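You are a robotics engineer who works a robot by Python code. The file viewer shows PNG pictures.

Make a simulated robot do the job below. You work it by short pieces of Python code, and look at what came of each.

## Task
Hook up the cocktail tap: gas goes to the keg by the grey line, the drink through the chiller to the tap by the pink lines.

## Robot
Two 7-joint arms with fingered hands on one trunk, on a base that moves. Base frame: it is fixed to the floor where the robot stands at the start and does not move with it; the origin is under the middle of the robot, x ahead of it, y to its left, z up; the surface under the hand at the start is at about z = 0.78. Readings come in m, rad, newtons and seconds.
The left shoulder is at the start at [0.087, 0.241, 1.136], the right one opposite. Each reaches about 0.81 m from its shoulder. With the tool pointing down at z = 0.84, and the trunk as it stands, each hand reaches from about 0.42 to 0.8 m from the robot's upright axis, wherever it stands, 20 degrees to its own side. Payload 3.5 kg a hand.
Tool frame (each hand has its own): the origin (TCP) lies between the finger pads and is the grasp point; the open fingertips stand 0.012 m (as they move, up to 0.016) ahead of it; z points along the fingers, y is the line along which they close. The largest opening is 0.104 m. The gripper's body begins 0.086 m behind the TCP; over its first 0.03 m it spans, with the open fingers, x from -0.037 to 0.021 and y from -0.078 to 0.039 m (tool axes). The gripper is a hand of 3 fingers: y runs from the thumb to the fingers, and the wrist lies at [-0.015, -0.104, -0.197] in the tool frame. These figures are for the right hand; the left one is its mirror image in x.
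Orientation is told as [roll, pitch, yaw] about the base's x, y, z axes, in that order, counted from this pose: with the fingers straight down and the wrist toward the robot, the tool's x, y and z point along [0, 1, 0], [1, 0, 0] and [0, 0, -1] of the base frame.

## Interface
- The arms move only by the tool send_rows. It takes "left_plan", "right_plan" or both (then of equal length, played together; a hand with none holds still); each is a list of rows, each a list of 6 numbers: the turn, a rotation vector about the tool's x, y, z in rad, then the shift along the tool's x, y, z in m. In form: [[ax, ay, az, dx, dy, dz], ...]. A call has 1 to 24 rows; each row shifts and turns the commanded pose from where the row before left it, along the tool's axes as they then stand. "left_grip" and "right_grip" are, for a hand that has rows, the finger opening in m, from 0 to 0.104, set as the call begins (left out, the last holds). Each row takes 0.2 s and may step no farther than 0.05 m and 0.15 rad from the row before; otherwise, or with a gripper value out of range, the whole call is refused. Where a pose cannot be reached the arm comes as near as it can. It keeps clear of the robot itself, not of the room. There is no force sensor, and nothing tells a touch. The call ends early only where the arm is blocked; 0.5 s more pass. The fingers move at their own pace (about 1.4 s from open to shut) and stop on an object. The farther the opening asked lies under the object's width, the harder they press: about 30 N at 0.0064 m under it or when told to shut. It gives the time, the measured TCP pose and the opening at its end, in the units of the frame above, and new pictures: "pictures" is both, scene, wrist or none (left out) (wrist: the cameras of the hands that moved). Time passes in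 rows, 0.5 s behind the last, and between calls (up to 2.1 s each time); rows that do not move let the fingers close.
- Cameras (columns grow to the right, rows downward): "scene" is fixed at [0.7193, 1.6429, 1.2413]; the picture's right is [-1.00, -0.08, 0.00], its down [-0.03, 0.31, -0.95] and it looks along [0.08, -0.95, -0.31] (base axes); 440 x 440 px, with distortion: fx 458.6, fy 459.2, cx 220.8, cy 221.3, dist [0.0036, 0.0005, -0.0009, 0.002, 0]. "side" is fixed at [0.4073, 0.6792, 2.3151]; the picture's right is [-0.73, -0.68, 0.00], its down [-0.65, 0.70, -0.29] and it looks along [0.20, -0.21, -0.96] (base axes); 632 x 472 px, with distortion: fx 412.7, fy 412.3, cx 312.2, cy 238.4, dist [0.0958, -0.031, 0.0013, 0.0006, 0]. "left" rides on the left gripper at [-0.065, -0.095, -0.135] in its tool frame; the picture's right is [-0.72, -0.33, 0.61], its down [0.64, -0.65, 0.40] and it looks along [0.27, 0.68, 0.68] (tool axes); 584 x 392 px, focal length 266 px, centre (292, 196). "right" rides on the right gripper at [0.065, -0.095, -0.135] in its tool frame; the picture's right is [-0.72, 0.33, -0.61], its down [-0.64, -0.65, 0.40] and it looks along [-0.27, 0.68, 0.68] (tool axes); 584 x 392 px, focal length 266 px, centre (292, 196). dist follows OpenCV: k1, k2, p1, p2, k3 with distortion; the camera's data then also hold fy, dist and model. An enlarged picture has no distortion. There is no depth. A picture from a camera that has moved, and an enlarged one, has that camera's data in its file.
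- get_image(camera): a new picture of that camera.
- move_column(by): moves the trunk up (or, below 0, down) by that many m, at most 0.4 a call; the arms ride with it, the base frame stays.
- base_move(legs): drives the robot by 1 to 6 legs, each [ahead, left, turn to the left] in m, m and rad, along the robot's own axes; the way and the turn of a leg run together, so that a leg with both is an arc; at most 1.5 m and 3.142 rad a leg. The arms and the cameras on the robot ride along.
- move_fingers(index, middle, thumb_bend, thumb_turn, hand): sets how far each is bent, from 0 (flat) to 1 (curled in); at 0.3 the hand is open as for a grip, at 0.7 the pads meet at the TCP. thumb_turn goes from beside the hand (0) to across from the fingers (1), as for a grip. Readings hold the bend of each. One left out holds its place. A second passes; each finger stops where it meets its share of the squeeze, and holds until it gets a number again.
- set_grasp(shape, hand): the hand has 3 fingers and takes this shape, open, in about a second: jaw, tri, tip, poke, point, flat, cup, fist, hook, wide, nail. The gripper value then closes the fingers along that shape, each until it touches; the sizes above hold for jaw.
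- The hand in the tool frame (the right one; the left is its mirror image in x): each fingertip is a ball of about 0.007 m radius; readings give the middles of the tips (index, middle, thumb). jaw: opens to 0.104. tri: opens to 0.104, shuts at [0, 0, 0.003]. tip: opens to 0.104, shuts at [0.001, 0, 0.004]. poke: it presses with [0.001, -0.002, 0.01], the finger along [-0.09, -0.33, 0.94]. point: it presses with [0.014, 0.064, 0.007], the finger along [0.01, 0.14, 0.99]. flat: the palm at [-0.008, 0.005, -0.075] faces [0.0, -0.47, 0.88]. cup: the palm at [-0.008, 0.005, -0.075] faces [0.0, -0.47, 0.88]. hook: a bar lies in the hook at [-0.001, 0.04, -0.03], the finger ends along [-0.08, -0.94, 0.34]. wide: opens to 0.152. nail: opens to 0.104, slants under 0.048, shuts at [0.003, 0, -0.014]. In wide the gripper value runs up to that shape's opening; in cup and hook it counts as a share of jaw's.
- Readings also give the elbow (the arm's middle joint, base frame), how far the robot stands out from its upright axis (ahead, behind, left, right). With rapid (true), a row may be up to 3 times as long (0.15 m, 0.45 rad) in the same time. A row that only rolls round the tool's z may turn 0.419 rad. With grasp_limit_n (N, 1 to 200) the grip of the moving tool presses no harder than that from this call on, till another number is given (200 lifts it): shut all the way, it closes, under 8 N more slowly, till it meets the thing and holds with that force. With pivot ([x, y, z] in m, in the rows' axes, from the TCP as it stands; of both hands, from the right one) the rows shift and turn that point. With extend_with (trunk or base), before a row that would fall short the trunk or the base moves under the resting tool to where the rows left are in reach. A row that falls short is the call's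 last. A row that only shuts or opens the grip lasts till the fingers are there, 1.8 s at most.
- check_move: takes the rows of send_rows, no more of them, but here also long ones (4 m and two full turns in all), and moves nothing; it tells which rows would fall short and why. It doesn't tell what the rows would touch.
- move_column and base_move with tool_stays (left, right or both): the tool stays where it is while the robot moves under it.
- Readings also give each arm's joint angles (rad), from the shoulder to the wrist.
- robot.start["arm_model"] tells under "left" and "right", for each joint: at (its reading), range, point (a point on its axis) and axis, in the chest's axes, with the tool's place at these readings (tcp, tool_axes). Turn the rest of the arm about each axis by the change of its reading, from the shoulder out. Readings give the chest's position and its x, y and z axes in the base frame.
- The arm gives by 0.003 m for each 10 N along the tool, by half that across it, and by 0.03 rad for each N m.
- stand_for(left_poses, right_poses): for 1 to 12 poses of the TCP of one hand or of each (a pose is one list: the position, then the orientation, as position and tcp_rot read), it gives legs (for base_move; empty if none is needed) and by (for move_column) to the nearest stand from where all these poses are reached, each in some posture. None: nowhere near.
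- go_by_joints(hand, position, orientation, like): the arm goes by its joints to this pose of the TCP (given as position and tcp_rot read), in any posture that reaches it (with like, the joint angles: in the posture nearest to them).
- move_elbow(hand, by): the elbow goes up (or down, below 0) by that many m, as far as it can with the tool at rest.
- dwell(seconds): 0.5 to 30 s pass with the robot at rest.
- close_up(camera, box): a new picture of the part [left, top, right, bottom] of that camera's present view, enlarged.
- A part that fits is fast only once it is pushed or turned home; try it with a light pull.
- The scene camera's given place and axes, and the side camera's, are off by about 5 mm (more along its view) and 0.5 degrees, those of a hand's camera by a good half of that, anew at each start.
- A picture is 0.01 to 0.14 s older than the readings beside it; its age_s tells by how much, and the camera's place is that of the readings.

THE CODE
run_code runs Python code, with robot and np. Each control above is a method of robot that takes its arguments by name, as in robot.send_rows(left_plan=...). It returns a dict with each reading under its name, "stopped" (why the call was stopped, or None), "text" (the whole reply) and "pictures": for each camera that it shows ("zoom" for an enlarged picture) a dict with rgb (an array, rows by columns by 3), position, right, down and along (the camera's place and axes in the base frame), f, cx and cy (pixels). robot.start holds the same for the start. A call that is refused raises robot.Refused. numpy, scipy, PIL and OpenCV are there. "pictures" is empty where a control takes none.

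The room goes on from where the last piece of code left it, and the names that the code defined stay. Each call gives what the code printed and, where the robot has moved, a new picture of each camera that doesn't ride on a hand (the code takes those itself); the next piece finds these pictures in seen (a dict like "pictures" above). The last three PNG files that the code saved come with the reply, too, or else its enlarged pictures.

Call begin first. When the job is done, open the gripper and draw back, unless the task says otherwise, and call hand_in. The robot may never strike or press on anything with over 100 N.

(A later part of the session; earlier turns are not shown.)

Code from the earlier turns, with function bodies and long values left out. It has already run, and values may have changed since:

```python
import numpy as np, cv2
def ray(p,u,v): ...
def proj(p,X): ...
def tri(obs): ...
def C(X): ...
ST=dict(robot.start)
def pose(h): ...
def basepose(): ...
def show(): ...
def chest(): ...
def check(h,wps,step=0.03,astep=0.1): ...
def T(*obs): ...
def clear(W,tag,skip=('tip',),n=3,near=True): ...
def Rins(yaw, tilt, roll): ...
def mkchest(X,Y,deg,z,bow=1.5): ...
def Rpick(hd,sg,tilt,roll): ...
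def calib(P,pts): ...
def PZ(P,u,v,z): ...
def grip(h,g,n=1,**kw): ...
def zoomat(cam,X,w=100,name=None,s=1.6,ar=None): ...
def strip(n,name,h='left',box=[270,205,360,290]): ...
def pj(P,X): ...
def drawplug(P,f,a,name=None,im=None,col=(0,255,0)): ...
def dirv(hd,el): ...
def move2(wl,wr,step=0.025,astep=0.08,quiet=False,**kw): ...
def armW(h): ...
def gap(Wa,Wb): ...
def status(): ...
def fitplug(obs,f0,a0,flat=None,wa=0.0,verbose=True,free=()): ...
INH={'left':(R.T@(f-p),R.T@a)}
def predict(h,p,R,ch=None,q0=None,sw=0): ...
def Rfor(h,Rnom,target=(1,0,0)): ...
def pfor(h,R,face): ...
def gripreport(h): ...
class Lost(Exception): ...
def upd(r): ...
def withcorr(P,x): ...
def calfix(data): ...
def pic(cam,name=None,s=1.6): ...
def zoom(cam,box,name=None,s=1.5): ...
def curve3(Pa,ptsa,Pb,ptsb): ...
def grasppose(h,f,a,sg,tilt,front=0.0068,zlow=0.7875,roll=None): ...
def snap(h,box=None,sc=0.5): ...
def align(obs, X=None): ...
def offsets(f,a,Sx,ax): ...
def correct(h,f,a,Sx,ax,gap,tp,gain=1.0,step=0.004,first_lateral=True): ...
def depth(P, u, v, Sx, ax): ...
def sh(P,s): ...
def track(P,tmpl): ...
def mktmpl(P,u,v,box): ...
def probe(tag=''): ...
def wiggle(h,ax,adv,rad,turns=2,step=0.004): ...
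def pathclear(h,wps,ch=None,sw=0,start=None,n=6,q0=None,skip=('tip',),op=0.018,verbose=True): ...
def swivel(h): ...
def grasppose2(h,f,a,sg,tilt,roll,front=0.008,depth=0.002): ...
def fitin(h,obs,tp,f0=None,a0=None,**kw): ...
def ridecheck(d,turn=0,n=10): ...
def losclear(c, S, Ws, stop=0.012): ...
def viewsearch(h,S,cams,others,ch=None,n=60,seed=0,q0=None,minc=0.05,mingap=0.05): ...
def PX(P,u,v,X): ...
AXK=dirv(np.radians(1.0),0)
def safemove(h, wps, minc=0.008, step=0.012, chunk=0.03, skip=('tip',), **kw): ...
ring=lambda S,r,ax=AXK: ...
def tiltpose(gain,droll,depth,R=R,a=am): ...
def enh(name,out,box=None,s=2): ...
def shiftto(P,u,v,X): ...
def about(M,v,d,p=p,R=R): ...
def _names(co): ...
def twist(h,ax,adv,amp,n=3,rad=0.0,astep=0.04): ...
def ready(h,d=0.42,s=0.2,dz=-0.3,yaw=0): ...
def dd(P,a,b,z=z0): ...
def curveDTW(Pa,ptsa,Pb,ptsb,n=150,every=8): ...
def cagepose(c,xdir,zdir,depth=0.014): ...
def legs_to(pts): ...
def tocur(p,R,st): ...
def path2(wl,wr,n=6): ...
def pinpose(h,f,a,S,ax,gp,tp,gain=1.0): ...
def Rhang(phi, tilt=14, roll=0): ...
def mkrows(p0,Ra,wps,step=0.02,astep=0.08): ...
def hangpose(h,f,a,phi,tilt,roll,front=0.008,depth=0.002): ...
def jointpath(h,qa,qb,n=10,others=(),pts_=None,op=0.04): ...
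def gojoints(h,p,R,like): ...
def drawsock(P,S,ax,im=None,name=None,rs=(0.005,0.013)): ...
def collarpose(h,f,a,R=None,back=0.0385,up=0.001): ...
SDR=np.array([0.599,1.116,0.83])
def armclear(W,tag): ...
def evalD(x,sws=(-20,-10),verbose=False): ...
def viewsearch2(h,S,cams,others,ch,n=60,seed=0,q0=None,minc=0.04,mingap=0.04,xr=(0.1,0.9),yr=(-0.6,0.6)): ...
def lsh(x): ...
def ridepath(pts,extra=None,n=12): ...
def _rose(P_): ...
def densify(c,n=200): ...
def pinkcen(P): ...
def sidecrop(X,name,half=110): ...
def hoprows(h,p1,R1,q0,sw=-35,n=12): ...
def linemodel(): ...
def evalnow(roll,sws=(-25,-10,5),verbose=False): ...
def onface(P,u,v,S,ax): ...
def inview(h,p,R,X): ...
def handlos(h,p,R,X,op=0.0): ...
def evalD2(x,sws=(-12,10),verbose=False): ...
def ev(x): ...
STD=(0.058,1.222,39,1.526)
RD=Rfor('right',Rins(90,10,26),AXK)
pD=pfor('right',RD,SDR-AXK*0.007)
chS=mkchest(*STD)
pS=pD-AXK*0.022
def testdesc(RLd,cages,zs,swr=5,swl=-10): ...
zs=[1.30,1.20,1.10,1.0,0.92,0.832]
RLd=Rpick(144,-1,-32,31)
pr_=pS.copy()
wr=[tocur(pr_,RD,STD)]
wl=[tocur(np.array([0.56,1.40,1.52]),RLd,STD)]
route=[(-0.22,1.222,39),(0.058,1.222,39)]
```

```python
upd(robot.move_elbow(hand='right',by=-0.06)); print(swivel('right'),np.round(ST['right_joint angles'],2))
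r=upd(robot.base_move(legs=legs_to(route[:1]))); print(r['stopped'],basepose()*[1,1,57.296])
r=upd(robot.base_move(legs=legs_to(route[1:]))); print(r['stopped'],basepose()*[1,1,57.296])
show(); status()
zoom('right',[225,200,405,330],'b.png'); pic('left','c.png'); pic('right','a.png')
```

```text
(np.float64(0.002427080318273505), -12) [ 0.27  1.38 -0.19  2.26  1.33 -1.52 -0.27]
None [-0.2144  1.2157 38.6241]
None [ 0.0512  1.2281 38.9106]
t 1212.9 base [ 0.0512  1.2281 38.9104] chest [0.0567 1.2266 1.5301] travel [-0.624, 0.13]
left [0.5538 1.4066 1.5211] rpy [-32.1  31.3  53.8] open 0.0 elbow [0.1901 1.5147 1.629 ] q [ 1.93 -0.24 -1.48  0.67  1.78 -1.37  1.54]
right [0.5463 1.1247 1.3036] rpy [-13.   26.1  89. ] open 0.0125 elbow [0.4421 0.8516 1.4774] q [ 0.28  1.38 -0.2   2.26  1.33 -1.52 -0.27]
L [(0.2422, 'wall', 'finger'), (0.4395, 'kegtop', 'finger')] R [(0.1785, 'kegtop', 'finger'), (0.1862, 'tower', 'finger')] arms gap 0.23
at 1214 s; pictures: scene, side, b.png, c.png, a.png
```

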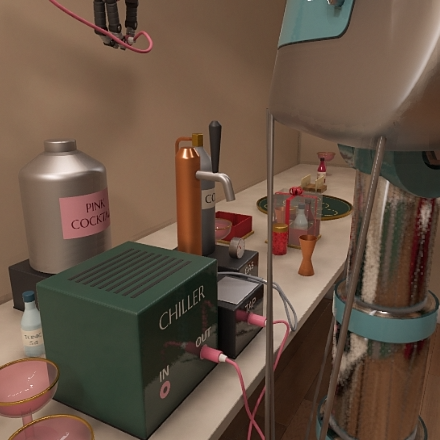

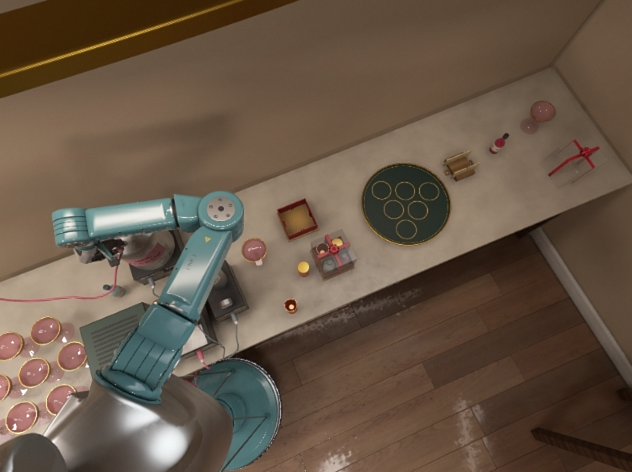

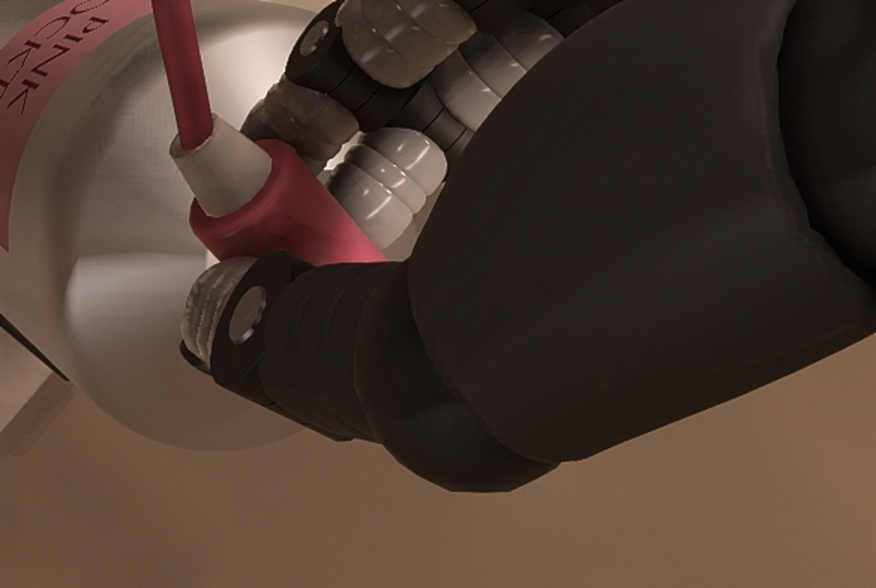

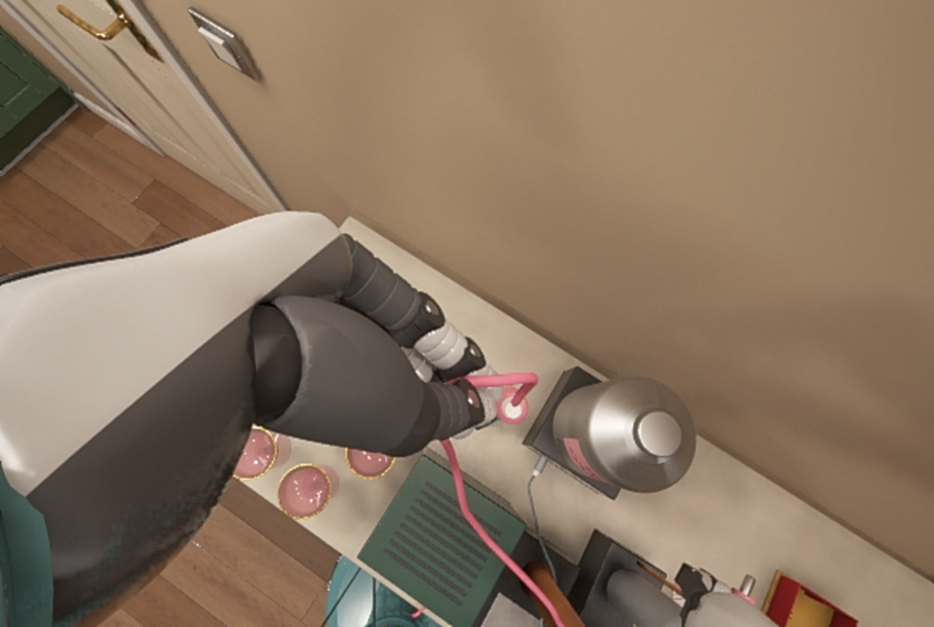

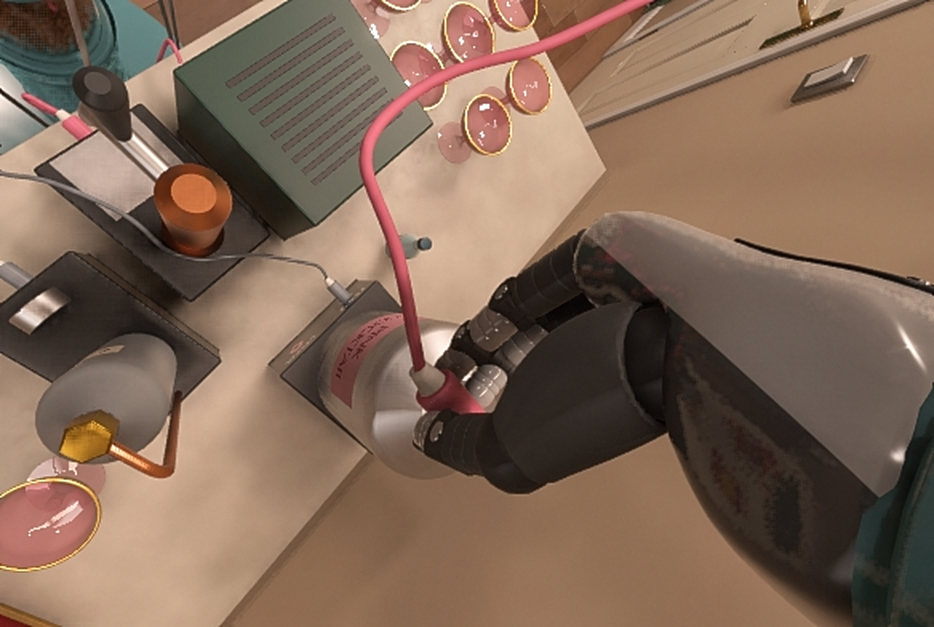

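```python
Ps=pic('scene'); Pd=pic('side'); Pr=pic('right'); Pl=pic('left')
from scipy.spatial import cKDTree
def pinkmask(P):
    im=P['rgb'].astype(float); r_,g_,b_=im[...,0],im[...,1],im[...,2]
    return (r_>1.7*g_)&(b_>0.95*g_)&(r_>70)
def maskD(P):
    import cv2
    return cv2.distanceTransform((~pinkmask(P)).astype(np.uint8),cv2.DIST_L2,5)
def along_ray(P,u,v,others,rng=(0.08,0.6)):
    o,d=ray(P,u,v); best=[]
    Ds=[maskD(Q) for Q in others]
    for s in np.arange(*rng,0.002):
        X=o+d*s; c=0
        for Q,D in zip(others,Ds):
            uv=proj(Q,X); H_,W_=D.shape
            c+=D[int(round(uv[1])),int(round(uv[0]))] if (0<=uv[0]<W_-1 and 0<=uv[1]<H_-1) else 6
        best.append((c,s))
    c,s=min(best); return C(o+d*s).round(3),round(float(c),1)
for (u,v) in [(410,320),(395,245),(368,180),(375,128),(410,95),(480,62),(560,40),(630,10)]:
    print((u,v),along_ray(Pr,u/1.6,v/1.6,[Ps,Pd]))
```

```text
(410, 320) (array([0.503, 1.129, 1.316]), 12.2)
(395, 245) (array([0.482, 1.144, 1.312]), 23.2)
(368, 180) (array([0.456, 1.124, 1.376]), 29.4)
(375, 128) (array([0.451, 1.129, 1.379]), 33.0)
(410, 95) (array([0.45 , 1.136, 1.383]), 34.8)
(480, 62) (array([0.453, 1.146, 1.39 ]), 36.6)
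(560, 40) (array([0.457, 1.154, 1.399]), 39.4)
(630, 10) (array([0.5  , 1.475, 1.211]), 12.0)
at 1217 s; pictures: none, as the robot has not moved
```

```python
def crossmatch(P,uv,Q,poly):
    poly=np.array(poly,float); pts=np.concatenate([np.linspace(poly[i],poly[i+1],20) for i in range(len(poly)-1)])
    best=None
    for w in pts:
        X,res=tri([(P,*uv),(Q,*w)]); s=np.sum(res)
        if best is None or s<best[0]: best=(s,C(X))
    return best[1].round(3),round(best[0]*1000,1)
side_poly=[(120,255),(117,272),(112,287),(100,295),(60,299),(0,298)]
for (u,v) in [(410,320),(395,245),(368,180),(375,128),(410,95),(480,62),(560,40),(630,10)]:
    print((u,v),crossmatch(Pr,(u/1.6,v/1.6),Pd,side_poly))
for uv in [(152,42),(145,52),(120,43),(100,25),(78,0)]: print(uv,crossmatch(Ps,uv,Pd,side_poly))
```

```text
(410, 320) (array([0.504, 1.13 , 1.313]), np.float64(1.0))
(395, 245) (array([0.493, 1.162, 1.264]), np.float64(0.0))
(368, 180) (array([0.459, 1.144, 1.33 ]), np.float64(0.0))
(375, 128) (array([0.45 , 1.17 , 1.303]), np.float64(0.4))
(410, 95) (array([0.449, 1.197, 1.291]), np.float64(0.2))
(480, 62) (array([0.455, 1.23 , 1.298]), np.float64(0.3))
(560, 40) (array([0.449, 1.074, 1.464]), np.float64(0.1))
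(630, 10) (array([0.449, 1.076, 1.46 ]), np.float64(0.6))
(152, 42) (array([0.454, 1.167, 1.295]), np.float64(2.1))
(145, 52) (array([0.465, 1.171, 1.28 ]), np.float64(0.1))
(120, 43) (array([0.46 , 1.235, 1.289]), np.float64(1.4))
(100, 25) (array([0.465, 1.269, 1.311]), np.float64(0.5))
(78, 0) (array([0.473, 1.297, 1.339]), np.float64(2.5))
at 1217 s; pictures: none, as the robot has not moved
```

```python
def evalnow(roll,tilt=10,sws=(-25,-10,10),verbose=False):
    R_=Rfor('right',Rins(90,tilt,roll),AXK); p0_=pfor('right',R_,SDR-AXK*0.007); m=9; q=[0.37,0.6,-1.1,0.8,0.9,-0.4,-0.7]
    for p_ in (p0_,p0_-AXK*0.022,p0_-AXK*0.022+[0,0,0.08],p0_-AXK*0.022+[0,0,0.16],p0_-AXK*0.022+[0,0,0.24]):
        for sw in sws:
            q,err,W,tag=predict('right',p_,R_,None,q,sw); c=clear(W,tag,skip=('tip',) if p_ is not p0_ else ('tip','finger','thumb'),n=2); m=min(m,c[0][0]-err*10)
            if verbose: print(p_.round(3),sw,c,q.round(2),round(err,4))
    return m
for roll in (18,22,26,30,34): print(roll,round(evalnow(roll),4))
evalnow(26,sws=(10,),verbose=True)
chS=chest()
for Rp in [(144,-32,31),(150,-36,25)]:
  for swl in (5,):
    testdesc(Rpick(Rp[0],-1,Rp[1],Rp[2]),[(0.555,1.33,1.54),(0.555,1.28,1.53),(0.555,1.26,1.46),(0.555,1.26,1.36),(0.555,1.26,1.28),(0.555,1.26,1.19)],zs,swl=swl)
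```

```text
18 0.0003
22 0.0119
26 0.0116
30 0.0023
34 0.0033
[0.571 1.119 0.832] 10 [(0.0204, 'keg', 'flange'), (0.0243, 'kegbase', 'palm')] [ 0.44  0.5  -1.13  0.51  1.37 -0.38 -1.17] 0.0
[0.549 1.118 0.832] 10 [(0.0226, 'tower', 'cam'), (0.0274, 'co2', 'fore')] [ 0.42  0.58 -1.28  0.71  1.15 -0.34 -0.79] 0.0
[0.549 1.118 0.912] 10 [(0.0226, 'tower', 'cam'), (0.0372, 'chiller', 'finger')] [ 0.39  0.88 -1.23  1.29  0.79 -0.57 -0.33] 0.0
[0.549 1.118 0.992] 10 [(0.0265, 'tower', 'cam'), (0.0376, 'keg', 'finger')] [ 0.41  1.09 -1.17  1.64  0.78 -0.74 -0.23] 0.0
[0.549 1.118 1.072] 10 [(0.0376, 'keg', 'finger'), (0.0726, 'kegtop', 'finger')] [ 0.49  1.26 -1.13  1.9   0.87 -0.88 -0.19] 0.0
1.3 (0.555, 1.33, 1.54) d 0.325 gap 0.164 err 0.019 0.0 ql [ 1.93 -0.4  -1.24  0.59  1.55 -1.47  1.64] [(0.2412, 'wall', 'finger')] qr [ 2.37  1.53 -2.41  2.25  1.42 -1.29 -0.26] [(0.1744, 'kegtop', 'finger')]
1.2 (0.555, 1.28, 1.53) d 0.372 gap 0.15 err 0.083 0.0 ql [ 2.   -0.4  -1.41  0.6   1.72 -1.38  1.73] [(0.2412, 'wall', 'finger')] qr [ 0.5   1.45 -0.83  2.17  1.13 -1.13 -0.23] [(0.0948, 'kegtop', 'finger')]
1.1 (0.555, 1.26, 1.46) d 0.391 gap 0.154 err 0.058 0.0 ql [ 1.84 -0.4  -1.45  0.8   1.57 -1.29  1.88] [(0.2412, 'wall', 'finger')] qr [ 0.32  1.27 -0.87  1.98  0.9  -0.99 -0.24] [(0.0413, 'keg', 'finger')]
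1.0 (0.555, 1.26, 1.36) d 0.391 gap 0.155 err 0.025 0.0 ql [ 1.65 -0.4  -1.6   0.92  1.46 -1.14  1.98] [(0.2405, 'kegtop', 'finger')] qr [ 0.3   1.08 -1.    1.67  0.78 -0.8  -0.29] [(0.0303, 'tower', 'cam')]
0.92 (0.555, 1.26, 1.28) d 0.391 gap 0.156 err 0.038 0.0 ql [ 1.5  -0.4  -1.72  0.9   1.38 -1.01  2.  ] [(0.1734, 'kegtop', 'finger')] qr [ 0.32  0.89 -1.09  1.33  0.77 -0.63 -0.39] [(0.0226, 'tower', 'cam')]
0.832 (0.555, 1.26, 1.19) d 0.389 gap 0.143 err 0.095 0.0 ql [ 1.32 -0.4  -1.86  0.74  1.34 -0.85  1.95] [(0.1161, 'kegtop', 'finger')] qr [ 0.39  0.57 -1.18  0.71  1.11 -0.37 -0.82] [(0.0216, 'tower', 'fore')]
1.3 (0.555, 1.33, 1.54) d 0.325 gap 0.163 err 0.0 0.0 ql [ 1.95 -0.3  -1.37  0.92  1.49 -1.37  1.98] [(0.2465, 'wall', 'finger')] qr [ 2.37  1.53 -2.41  2.25  1.42 -1.29 -0.26] [(0.1744, 'kegtop', 'finger')]
1.2 (0.555, 1.28, 1.53) d 0.372 gap 0.148 err 0.016 0.0 ql [ 1.95 -0.4  -1.35  0.88  1.44 -1.38  2.05] [(0.2465, 'wall', 'finger')] qr [ 0.5   1.45 -0.83  2.17  1.13 -1.13 -0.23] [(0.0948, 'kegtop', 'finger')]
1.1 (0.555, 1.26, 1.46) d 0.391 gap 0.152 err 0.018 0.0 ql [ 1.82 -0.4  -1.45  1.01  1.34 -1.3   2.19] [(0.2465, 'wall', 'finger')] qr [ 0.32  1.27 -0.87  1.98  0.9  -0.99 -0.24] [(0.0413, 'keg', 'finger')]
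1.0 (0.555, 1.26, 1.36) d 0.391 gap 0.153 err 0.0 0.0 ql [ 1.64 -0.4  -1.61  1.11  1.21 -1.17  2.3 ] [(0.2423, 'kegtop', 'finger')] qr [ 0.3   1.08 -1.    1.67  0.78 -0.8  -0.29] [(0.0303, 'tower', 'cam')]
0.92 (0.555, 1.26, 1.28) d 0.391 gap 0.154 err 0.014 0.0 ql [ 1.5  -0.4  -1.74  1.07  1.1  -1.05  2.36] [(0.177, 'kegtop', 'finger')] qr [ 0.32  0.89 -1.09  1.33  0.77 -0.63 -0.39] [(0.0226, 'tower', 'cam')]
0.832 (0.555, 1.26, 1.19) d 0.389 gap 0.142 err 0.066 0.0 ql [ 1.31 -0.4  -1.89  0.91  1.01 -0.89  2.37] [(0.1195, 'kegtop', 'finger')] qr [ 0.39  0.57 -1.18  0.71  1.11 -0.37 -0.82] [(0.0216, 'tower', 'fore')]
at 1217 s; pictures: none, as the robot has not moved
```

```python
r=upd(robot.base_move(legs=legs_to([(0.060,1.221,39)]))); print(r['stopped'],basepose()*[1,1,57.296],chest()[0])
for roll in (20,23,26,29): print(roll,round(evalnow(roll),4),round(evalnow(roll,sws=(0,10)),4))
RLd=Rpick(150,-1,-36,25); print((RLd@[0,0,1]).round(2))
cg=[(0.555,1.33,1.54),(0.555,1.28,1.53),(0.555,1.26,1.46),(0.555,1.26,1.36),(0.555,1.26,1.28),(0.555,1.26,1.19)]
check('left',[(np.array(c),RLd) for c in cg])
check('right',[(np.r_[pS[:2],z],RD) for z in zs]+[(pD,RD)])
```

```text
None [ 0.0616  1.2229 39.1971] [0.0644 1.2209 1.5299]
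20 0.0036 0.0054
23 0.0125 0.0142
26 0.0154 0.0204
29 0.0082 0.0161
[ 0.34 -0.59 -0.73]
every row is in reach
left fingertips at the last pose, as now bent (base frame): [[1.032, 0.918, 1.189], [1.017, 0.924, 1.183], [1.024, 0.92, 1.189]]
every row is in reach
right fingertips at the last pose, as now bent (base frame): [[0.981, 0.794, 0.822], [0.997, 0.789, 0.825], [0.975, 0.771, 0.836]]
at 1220 s; pictures: scene, side
```

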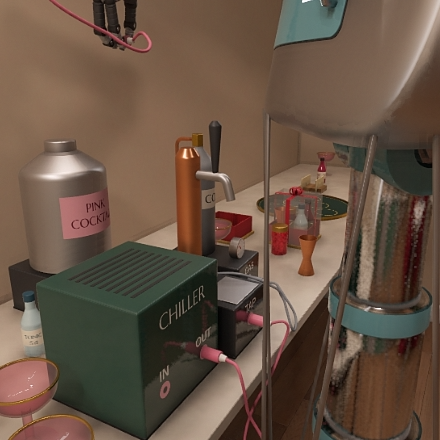

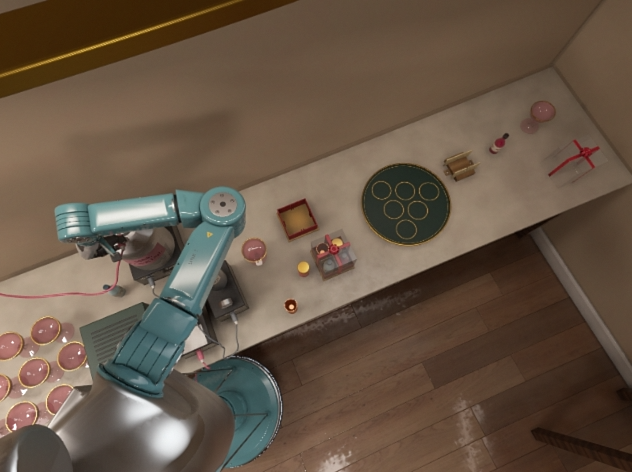

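```python
wl=[(np.array(c),RLd) for c in cg]; wr=[(np.r_[pS[:2],z],RD) for z in zs]
move2([wl[1],(np.array([0.555,1.26,1.50]),RLd)],[wr[1],(np.r_[pS[:2],1.13],RD)],step=0.015,astep=0.05)
status(); print(swivel('right'),swivel('left'))
pic('scene','a.png'); pic('right','b.png'); pic('left','c.png')
```

```text
t 1225.2 base [ 0.0616  1.2229 39.1969] chest [0.0636 1.2207 1.5303] travel [-0.624, 0.13]
left [0.5546 1.26   1.5   ] rpy [-36.   25.   59.7] open 0.0 elbow [0.2044 1.4619 1.6443] q [ 2.02 -0.39 -1.57  0.99  1.62 -1.23  2.15]
right [0.5501 1.1167 1.1298] rpy [-12.7  25.6  89.2] open 0.0126 elbow [0.4266 0.8502 1.4064] q [ 0.02  1.18 -0.42  2.07  0.91 -1.19 -0.34]
L [(0.2467, 'wall', 'finger'), (0.3693, 'kegtop', 'finger')] R [(0.0585, 'keg', 'finger'), (0.0722, 'kegtop', 'finger')] arms gap 0.161
(np.float64(0.003487923916870326), -6) (np.float64(0.0017125121668132134), 20)
at 1226 s; pictures: scene, side, a.png, b.png, c.png
```

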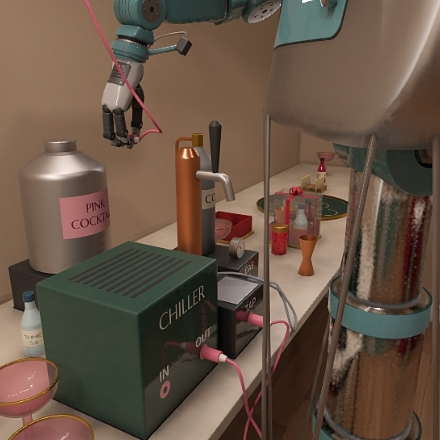

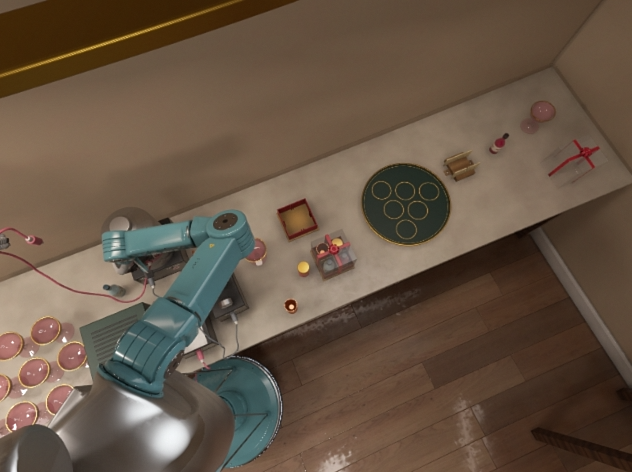

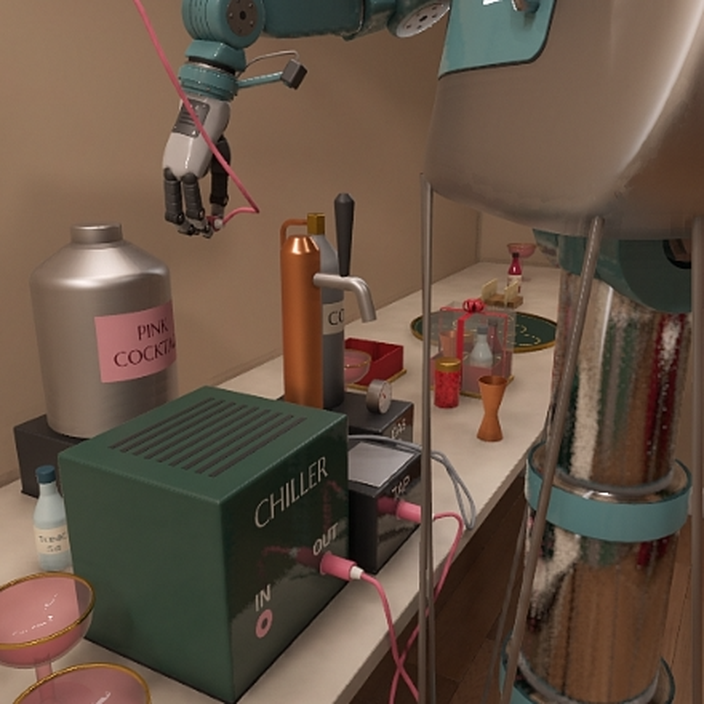

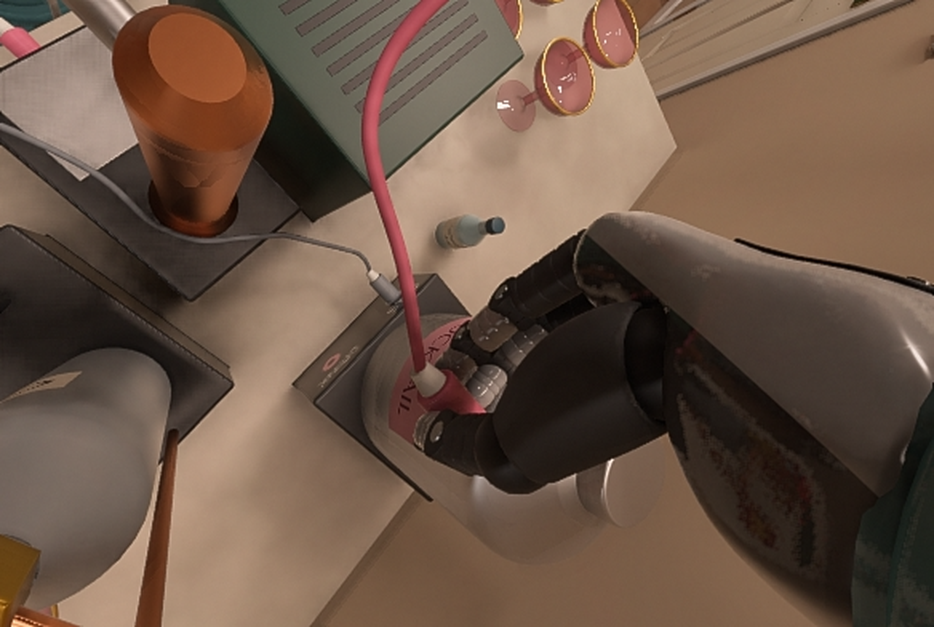

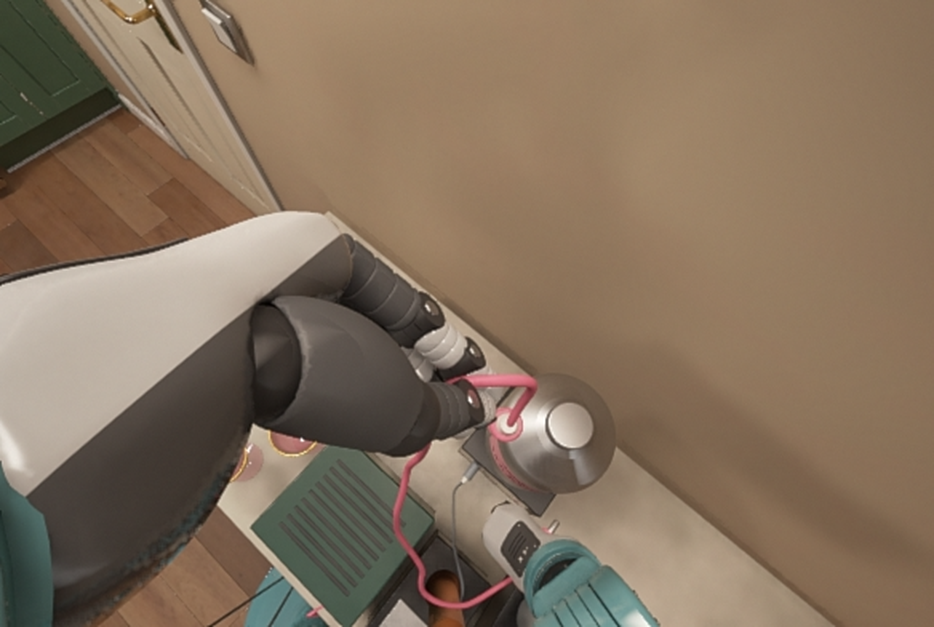

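```python
Ps=pic('scene'); Pd=pic('side'); Pl=pic('left')
lp=np.array([(505,582),(470,603),(440,603),(422,580),(400,535),(398,505),(410,465),(428,447)])/1.6
sp=[(145,283),(143,295),(128,302),(100,296),(70,290),(45,275),(25,260),(0,252)]
for uv in [(240,211),(258,210),(240,188),(222,162),(205,135),(175,80),(137,0)]:
    print(uv,crossmatch(Ps,(uv[0]/1.6,uv[1]/1.6),Pl,lp),crossmatch(Ps,(uv[0]/1.6,uv[1]/1.6),Pd,sp))
print('A2',T((Pl,505,425),(Pd,35*1.6,240*1.6)))
```

```text
(240, 211) (array([0.442, 1.197, 1.157]), np.float64(0.1)) (array([0.446, 1.192, 1.156]), np.float64(0.0))
(258, 210) (array([0.439, 1.172, 1.156]), np.float64(0.5)) (array([0.449, 1.157, 1.154]), np.float64(0.0))
(240, 188) (array([0.444, 1.192, 1.179]), np.float64(0.2)) (array([0.445, 1.191, 1.179]), np.float64(1.4))
(222, 162) (array([0.452, 1.209, 1.205]), np.float64(0.5)) (array([0.454, 1.207, 1.205]), np.float64(0.6))
(205, 135) (array([0.459, 1.223, 1.231]), np.float64(0.4)) (array([0.462, 1.22 , 1.231]), np.float64(0.4))
(175, 80) (array([0.472, 1.246, 1.28 ]), np.float64(0.6)) (array([0.475, 1.242, 1.28 ]), np.float64(0.9))
(137, 0) (array([0.495, 1.262, 1.346]), np.float64(0.4)) (array([0.497, 1.259, 1.346]), np.float64(1.1))
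A2 (array([0.5715, 1.2412, 1.4269]), array([1.7, 1.7]))
at 1226 s; pictures: none, as the robot has not moved
```

```python
def down2(z,cgp,minc=0.012):
    pr_=np.r_[pS[:2],z]; sw=swivel('right')[1]
    q,err,W,tag=predict('right',pr_,RD,None,None,sw); c=clear(W,tag,skip=('tip',),n=2)
    if c[0][0]<minc or err>0.003: print('halt',c,err); return False
    r=move2([(np.array(cgp),RLd)],[(pr_,RD)],step=0.012,astep=0.05,quiet=True)
    print(pose('right')[0],pose('left')[0],'sw',swivel('right')[1],ST['right_opening'],end=' '); status(); return not r['stopped']
check('left',[(np.array([0.575,1.24,1.45]),RLd),(np.array([0.575,1.24,1.30]),RLd),(np.array([0.575,1.24,1.215]),RLd)])
ok=down2(1.07,(0.575,1.24,1.455)) and down2(1.01,(0.575,1.24,1.395)) and down2(0.96,(0.575,1.24,1.345))
Ps=pic('scene','a.png'); pic('right','b.png'); Pl=pic('left','c.png')
```

```text
left hand would fall short: row 1, 2, 3 (row 1: joint 2 at its end (1 is at the shoulder); short by 0.045 m and 0.0 rad; no clear posture reaches the last pose from here; it does with the base 0.0 m ahead and -0.1 to the left; it does with the tool turned by [-0.192, -0.14, 0.105] rad about the base axes; with extend_with the robot looks for a place from which the rows are in reach)
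left fingertips at the last pose, as now bent (base frame): [[1.043, 0.891, 1.214], [1.028, 0.897, 1.208], [1.034, 0.893, 1.214]]
[0.5471 1.1191 1.1057] [0.5591 1.2574 1.4904] sw -8 0.0126 L [(0.2422, 'wall', 'finger'), (0.3585, 'kegtop', 'finger')] R [(0.0458, 'keg', 'finger'), (0.0749, 'kegtop', 'finger')] arms gap 0.168
[0.5495 1.118  1.0953] [0.56   1.2568 1.4824] sw -10 0.0126 L [(0.2416, 'wall', 'finger'), (0.3507, 'kegtop', 'finger')] R [(0.0397, 'keg', 'finger'), (0.0726, 'kegtop', 'finger')] arms gap 0.172
[0.5487 1.1184 1.061 ] [0.5625 1.2551 1.4559] sw -10 0.0126 L [(0.239, 'wall', 'finger'), (0.3246, 'kegtop', 'finger')] R [(0.0384, 'keg', 'finger'), (0.073, 'tower', 'palm')] arms gap 0.179
at 1230 s; pictures: scene, side, a.png, b.png, c.png
```

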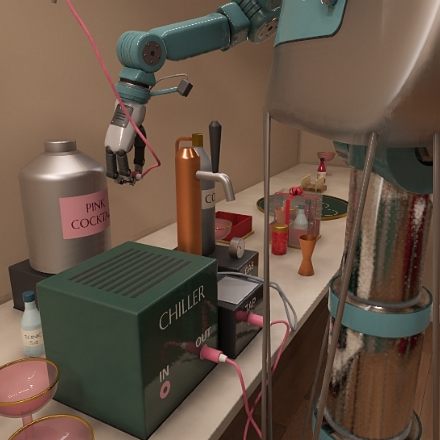

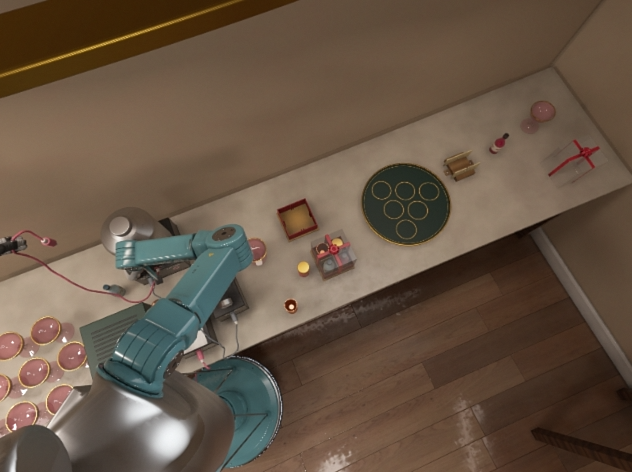

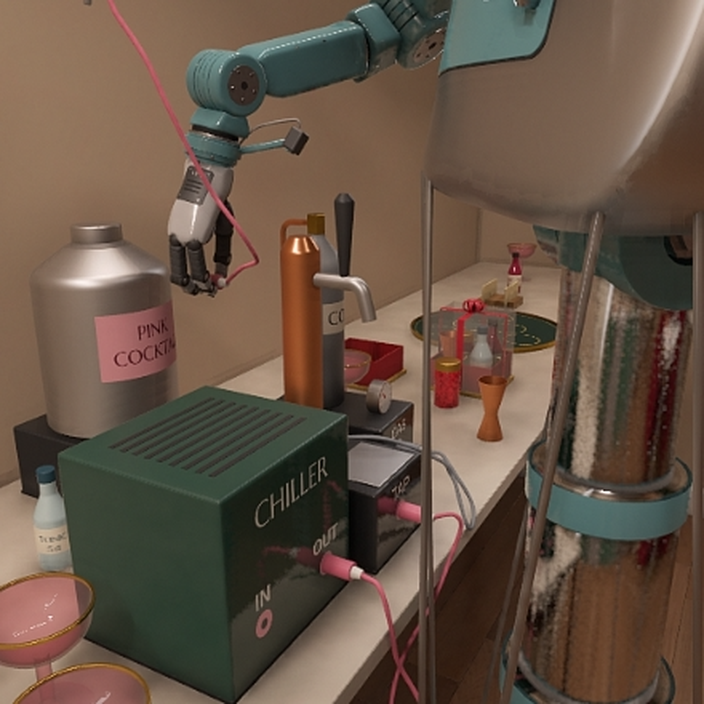

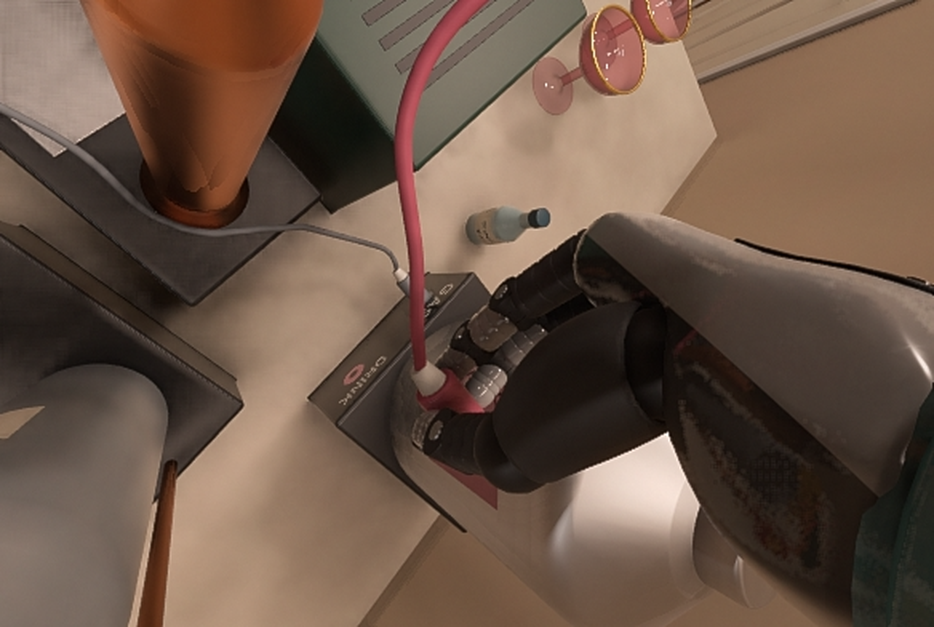

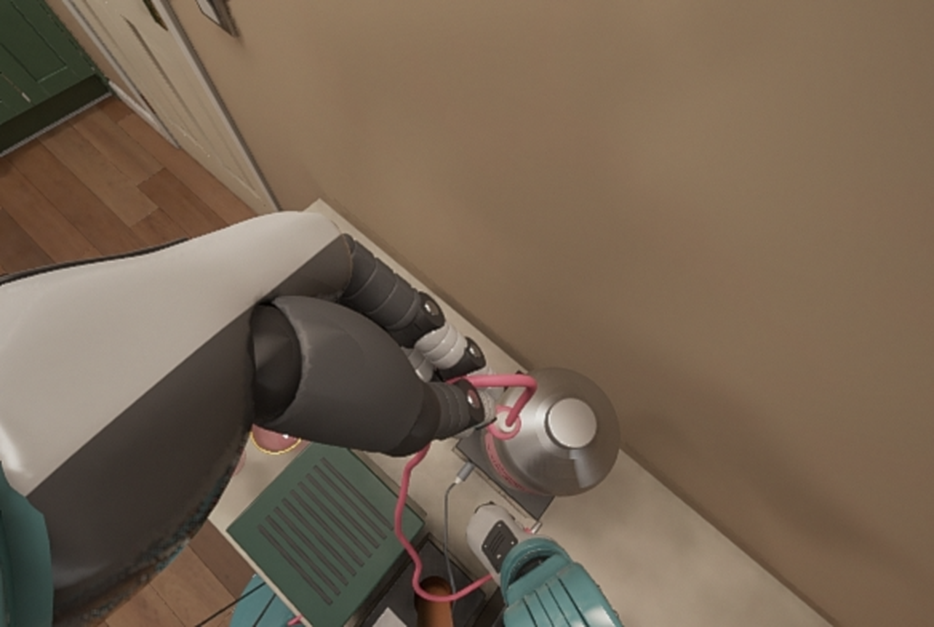

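```python
t=check('left',[(np.array([0.556,1.26,1.43]),RLd),(np.array([0.556,1.26,1.30]),RLd),(np.array([0.556,1.26,1.215]),RLd)])
if 'every row' in t:
    ok=down2(1.01,(0.556,1.26,1.395)) and down2(0.96,(0.556,1.26,1.345)) and down2(0.92,(0.556,1.26,1.305))
Ps=pic('scene','a.png'); pic('right','b.png'); Pl=pic('left','c.png')
```

```text
every row is in reach
left fingertips at the last pose, as now bent (base frame): [[1.034, 0.916, 1.214], [1.019, 0.923, 1.208], [1.025, 0.918, 1.214]]
[0.5498 1.1181 1.0081] [0.5574 1.2611 1.3944] sw -14 0.0126 L [(0.2441, 'wall', 'finger'), (0.2718, 'kegtop', 'finger')] R [(0.0362, 'tower', 'cam'), (0.0373, 'keg', 'finger')] arms gap 0.175
[0.5491 1.1184 0.9607] [0.5541 1.2599 1.3438] sw -14 0.0126 L [(0.2289, 'kegtop', 'finger'), (0.2472, 'wall', 'finger')] R [(0.0217, 'tower', 'cam'), (0.0379, 'keg', 'finger')] arms gap 0.172
[0.5511 1.1177 0.922 ] [0.5579 1.2586 1.308 ] sw -16 0.0126 L [(0.1976, 'kegtop', 'finger'), (0.2277, 'keg', 'finger')] R [(0.0244, 'tower', 'cam'), (0.0361, 'keg', 'finger')] arms gap 0.172
at 1236 s; pictures: scene, side, a.png, b.png, c.png
```

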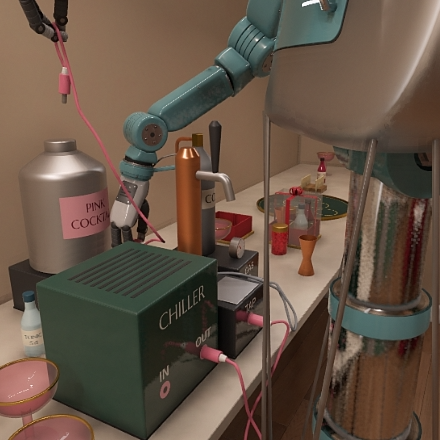

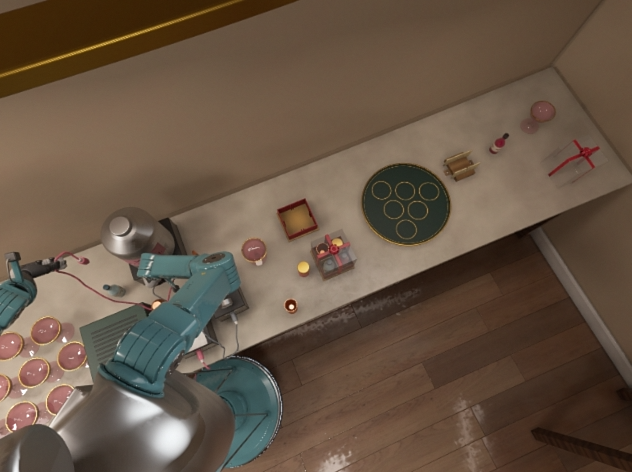

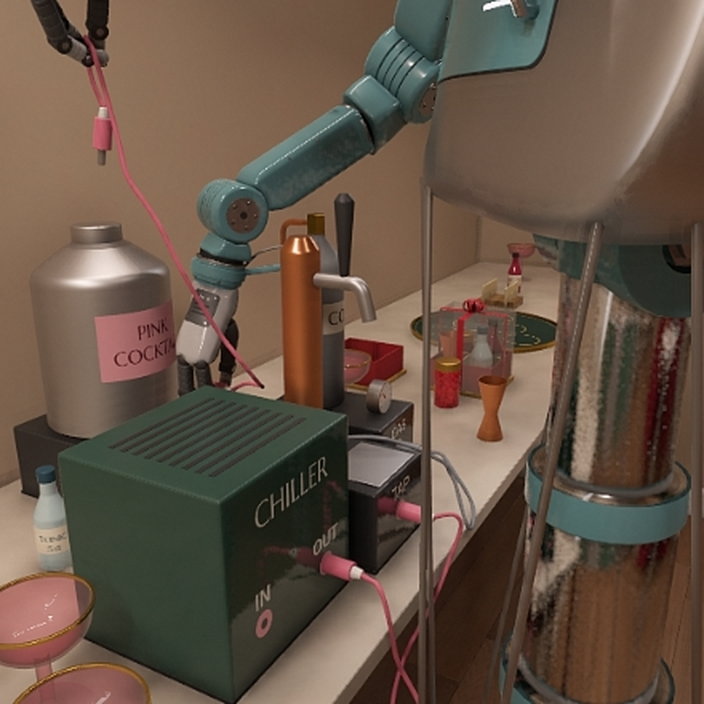

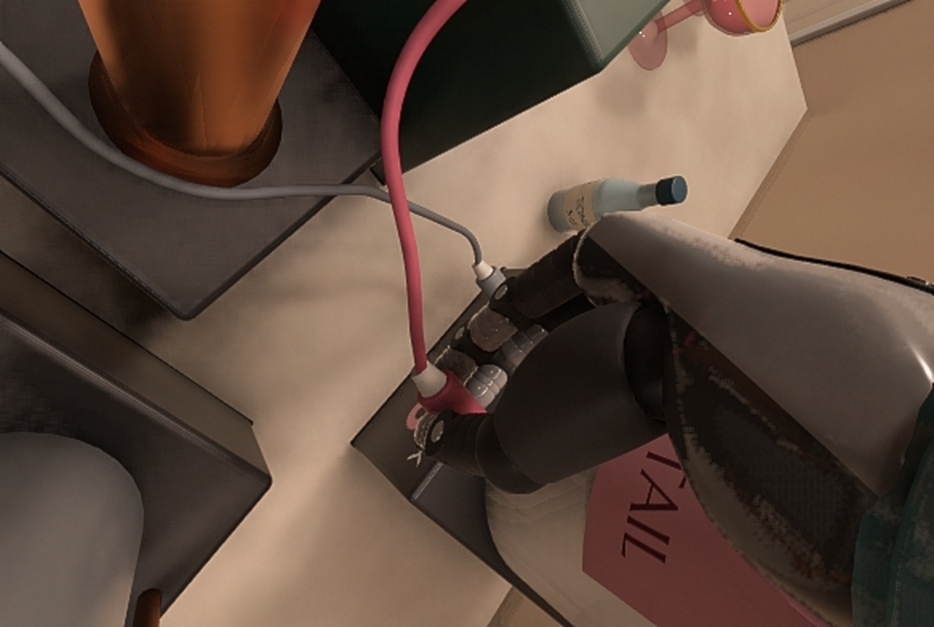

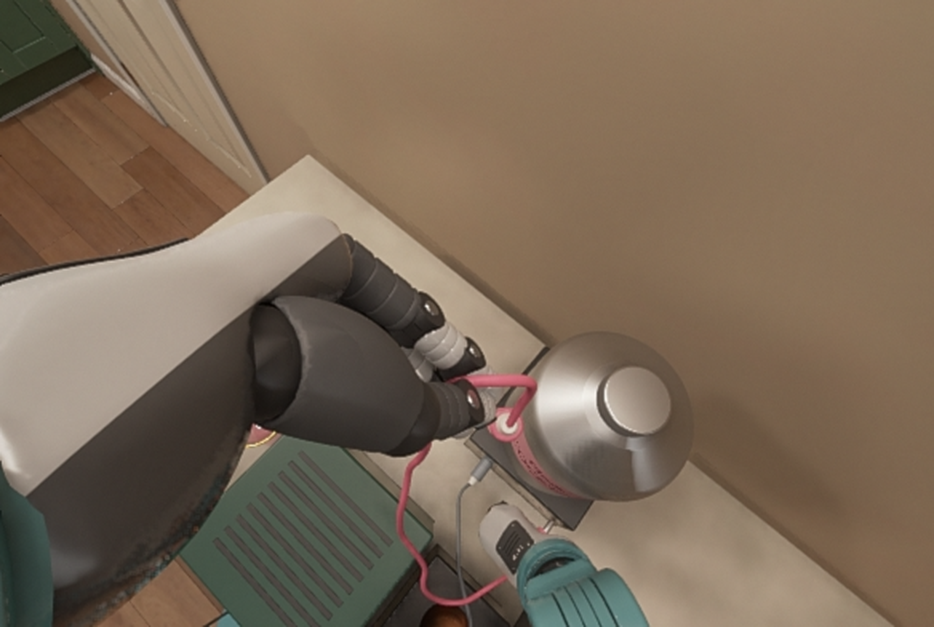

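```python
ok=down2(0.89,(0.556,1.26,1.278)) and down2(0.862,(0.556,1.26,1.25))
Ps=pic('scene'); pic('right','b.png'); zoom('right',[225,200,405,330],'a.png'); Pl=pic('left','c.png')
```

```text
[0.5472 1.1188 0.8901] [0.5555 1.2608 1.2766] sw -18 0.0126 L [(0.1746, 'kegtop', 'finger'), (0.2006, 'keg', 'finger')] R [(0.0211, 'tower', 'cam'), (0.0327, 'kegbase', 'finger')] arms gap 0.171
[0.5501 1.118  0.8629] [0.5552 1.2597 1.2497] sw -20 0.0126 L [(0.1542, 'kegtop', 'finger'), (0.1767, 'keg', 'finger')] R [(0.0217, 'tower', 'cam'), (0.0254, 'valve', 'fore')] arms gap 0.17
at 1240 s; pictures: scene, side, b.png, a.png, c.png
```

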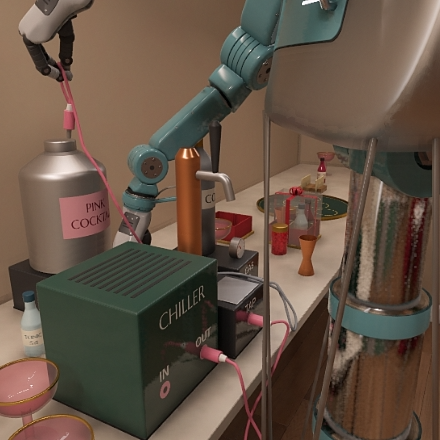

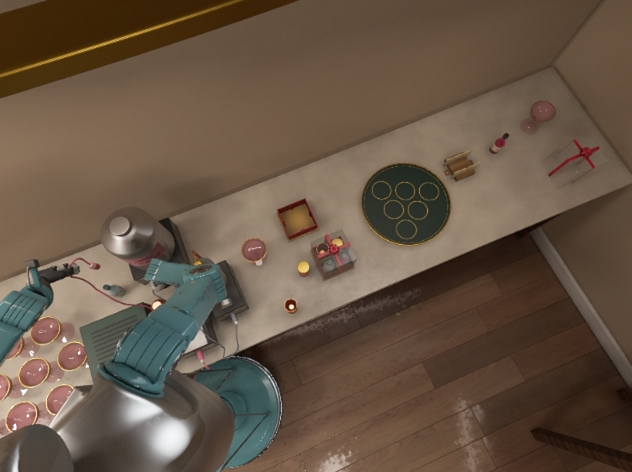

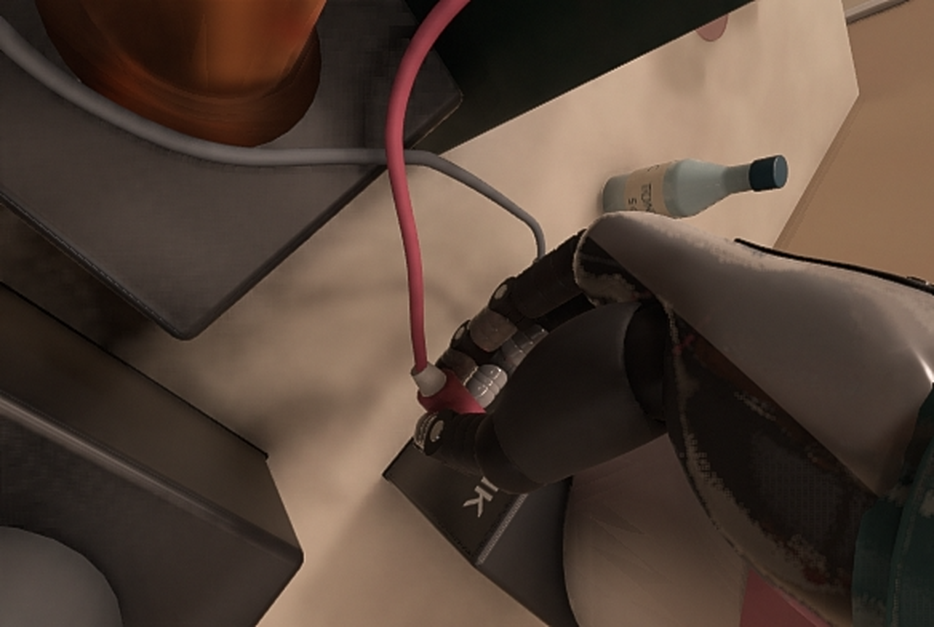

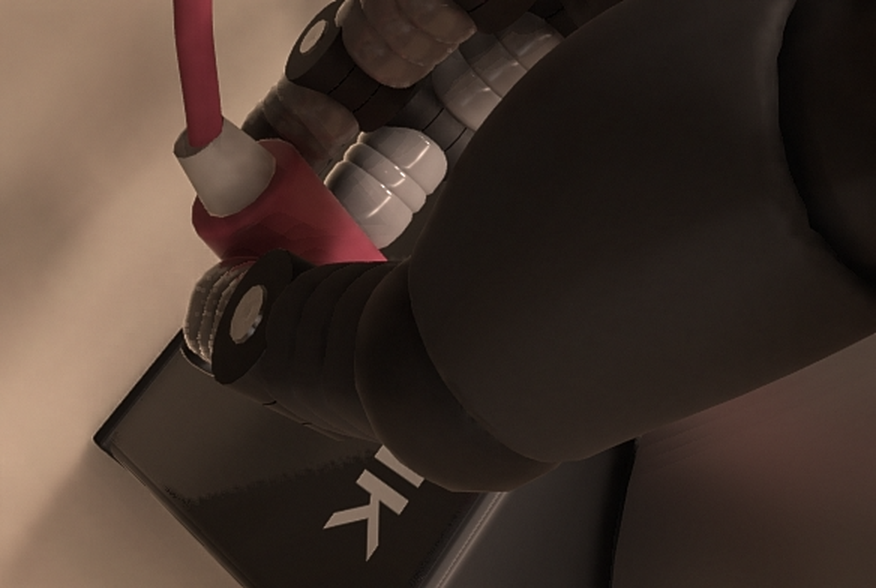

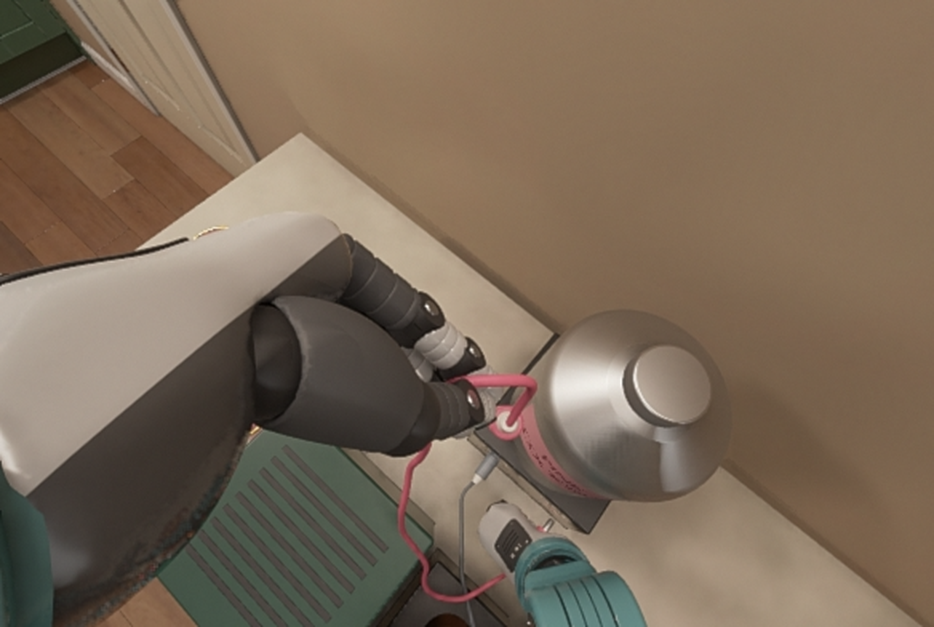

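```python
upd(robot.move_elbow(hand='right',by=0.025)); print(swivel('right')); status()
pr_=np.r_[pS[:2]+[0.002,0],0.846]
q,err,W,tag=predict('right',pr_,RD,None,None,swivel('right')[1]); print(clear(W,tag,skip=('tip',),n=3))
if clear(W,tag,skip=('tip',),n=1)[0][0]>0.012:
    move2([(np.array([0.556,1.262,1.225]),RLd)],[(pr_,RD)],step=0.006,astep=0.05,quiet=True); print(pose('right')[0],swivel('right')); status()
pic('right','b.png'); zoom('right',[225,200,405,330],'a.png'); Zl=zoomat('left',SDR-AXK*0.04,130,'c.png',1.5)
```

```text
(np.float64(0.0024667863957510985), 2)
L [(0.155, 'kegtop', 'finger'), (0.1776, 'keg', 'finger')] R [(0.0212, 'tower', 'cam'), (0.0289, 'kegbase', 'finger')] arms gap 0.166
[(0.0239, 'tower', 'cam'), (0.0277, 'kegbase', 'finger'), (0.0279, 'co2', 'fore')]
[0.5524 1.1181 0.8448] (np.float64(0.004811165161083721), 2)
L [(0.1383, 'kegtop', 'finger'), (0.1565, 'keg', 'finger')] R [(0.0259, 'tower', 'cam'), (0.0269, 'kegbase', 'finger')] arms gap 0.16
at 1244 s; pictures: scene, side, b.png, a.png, c.png
```

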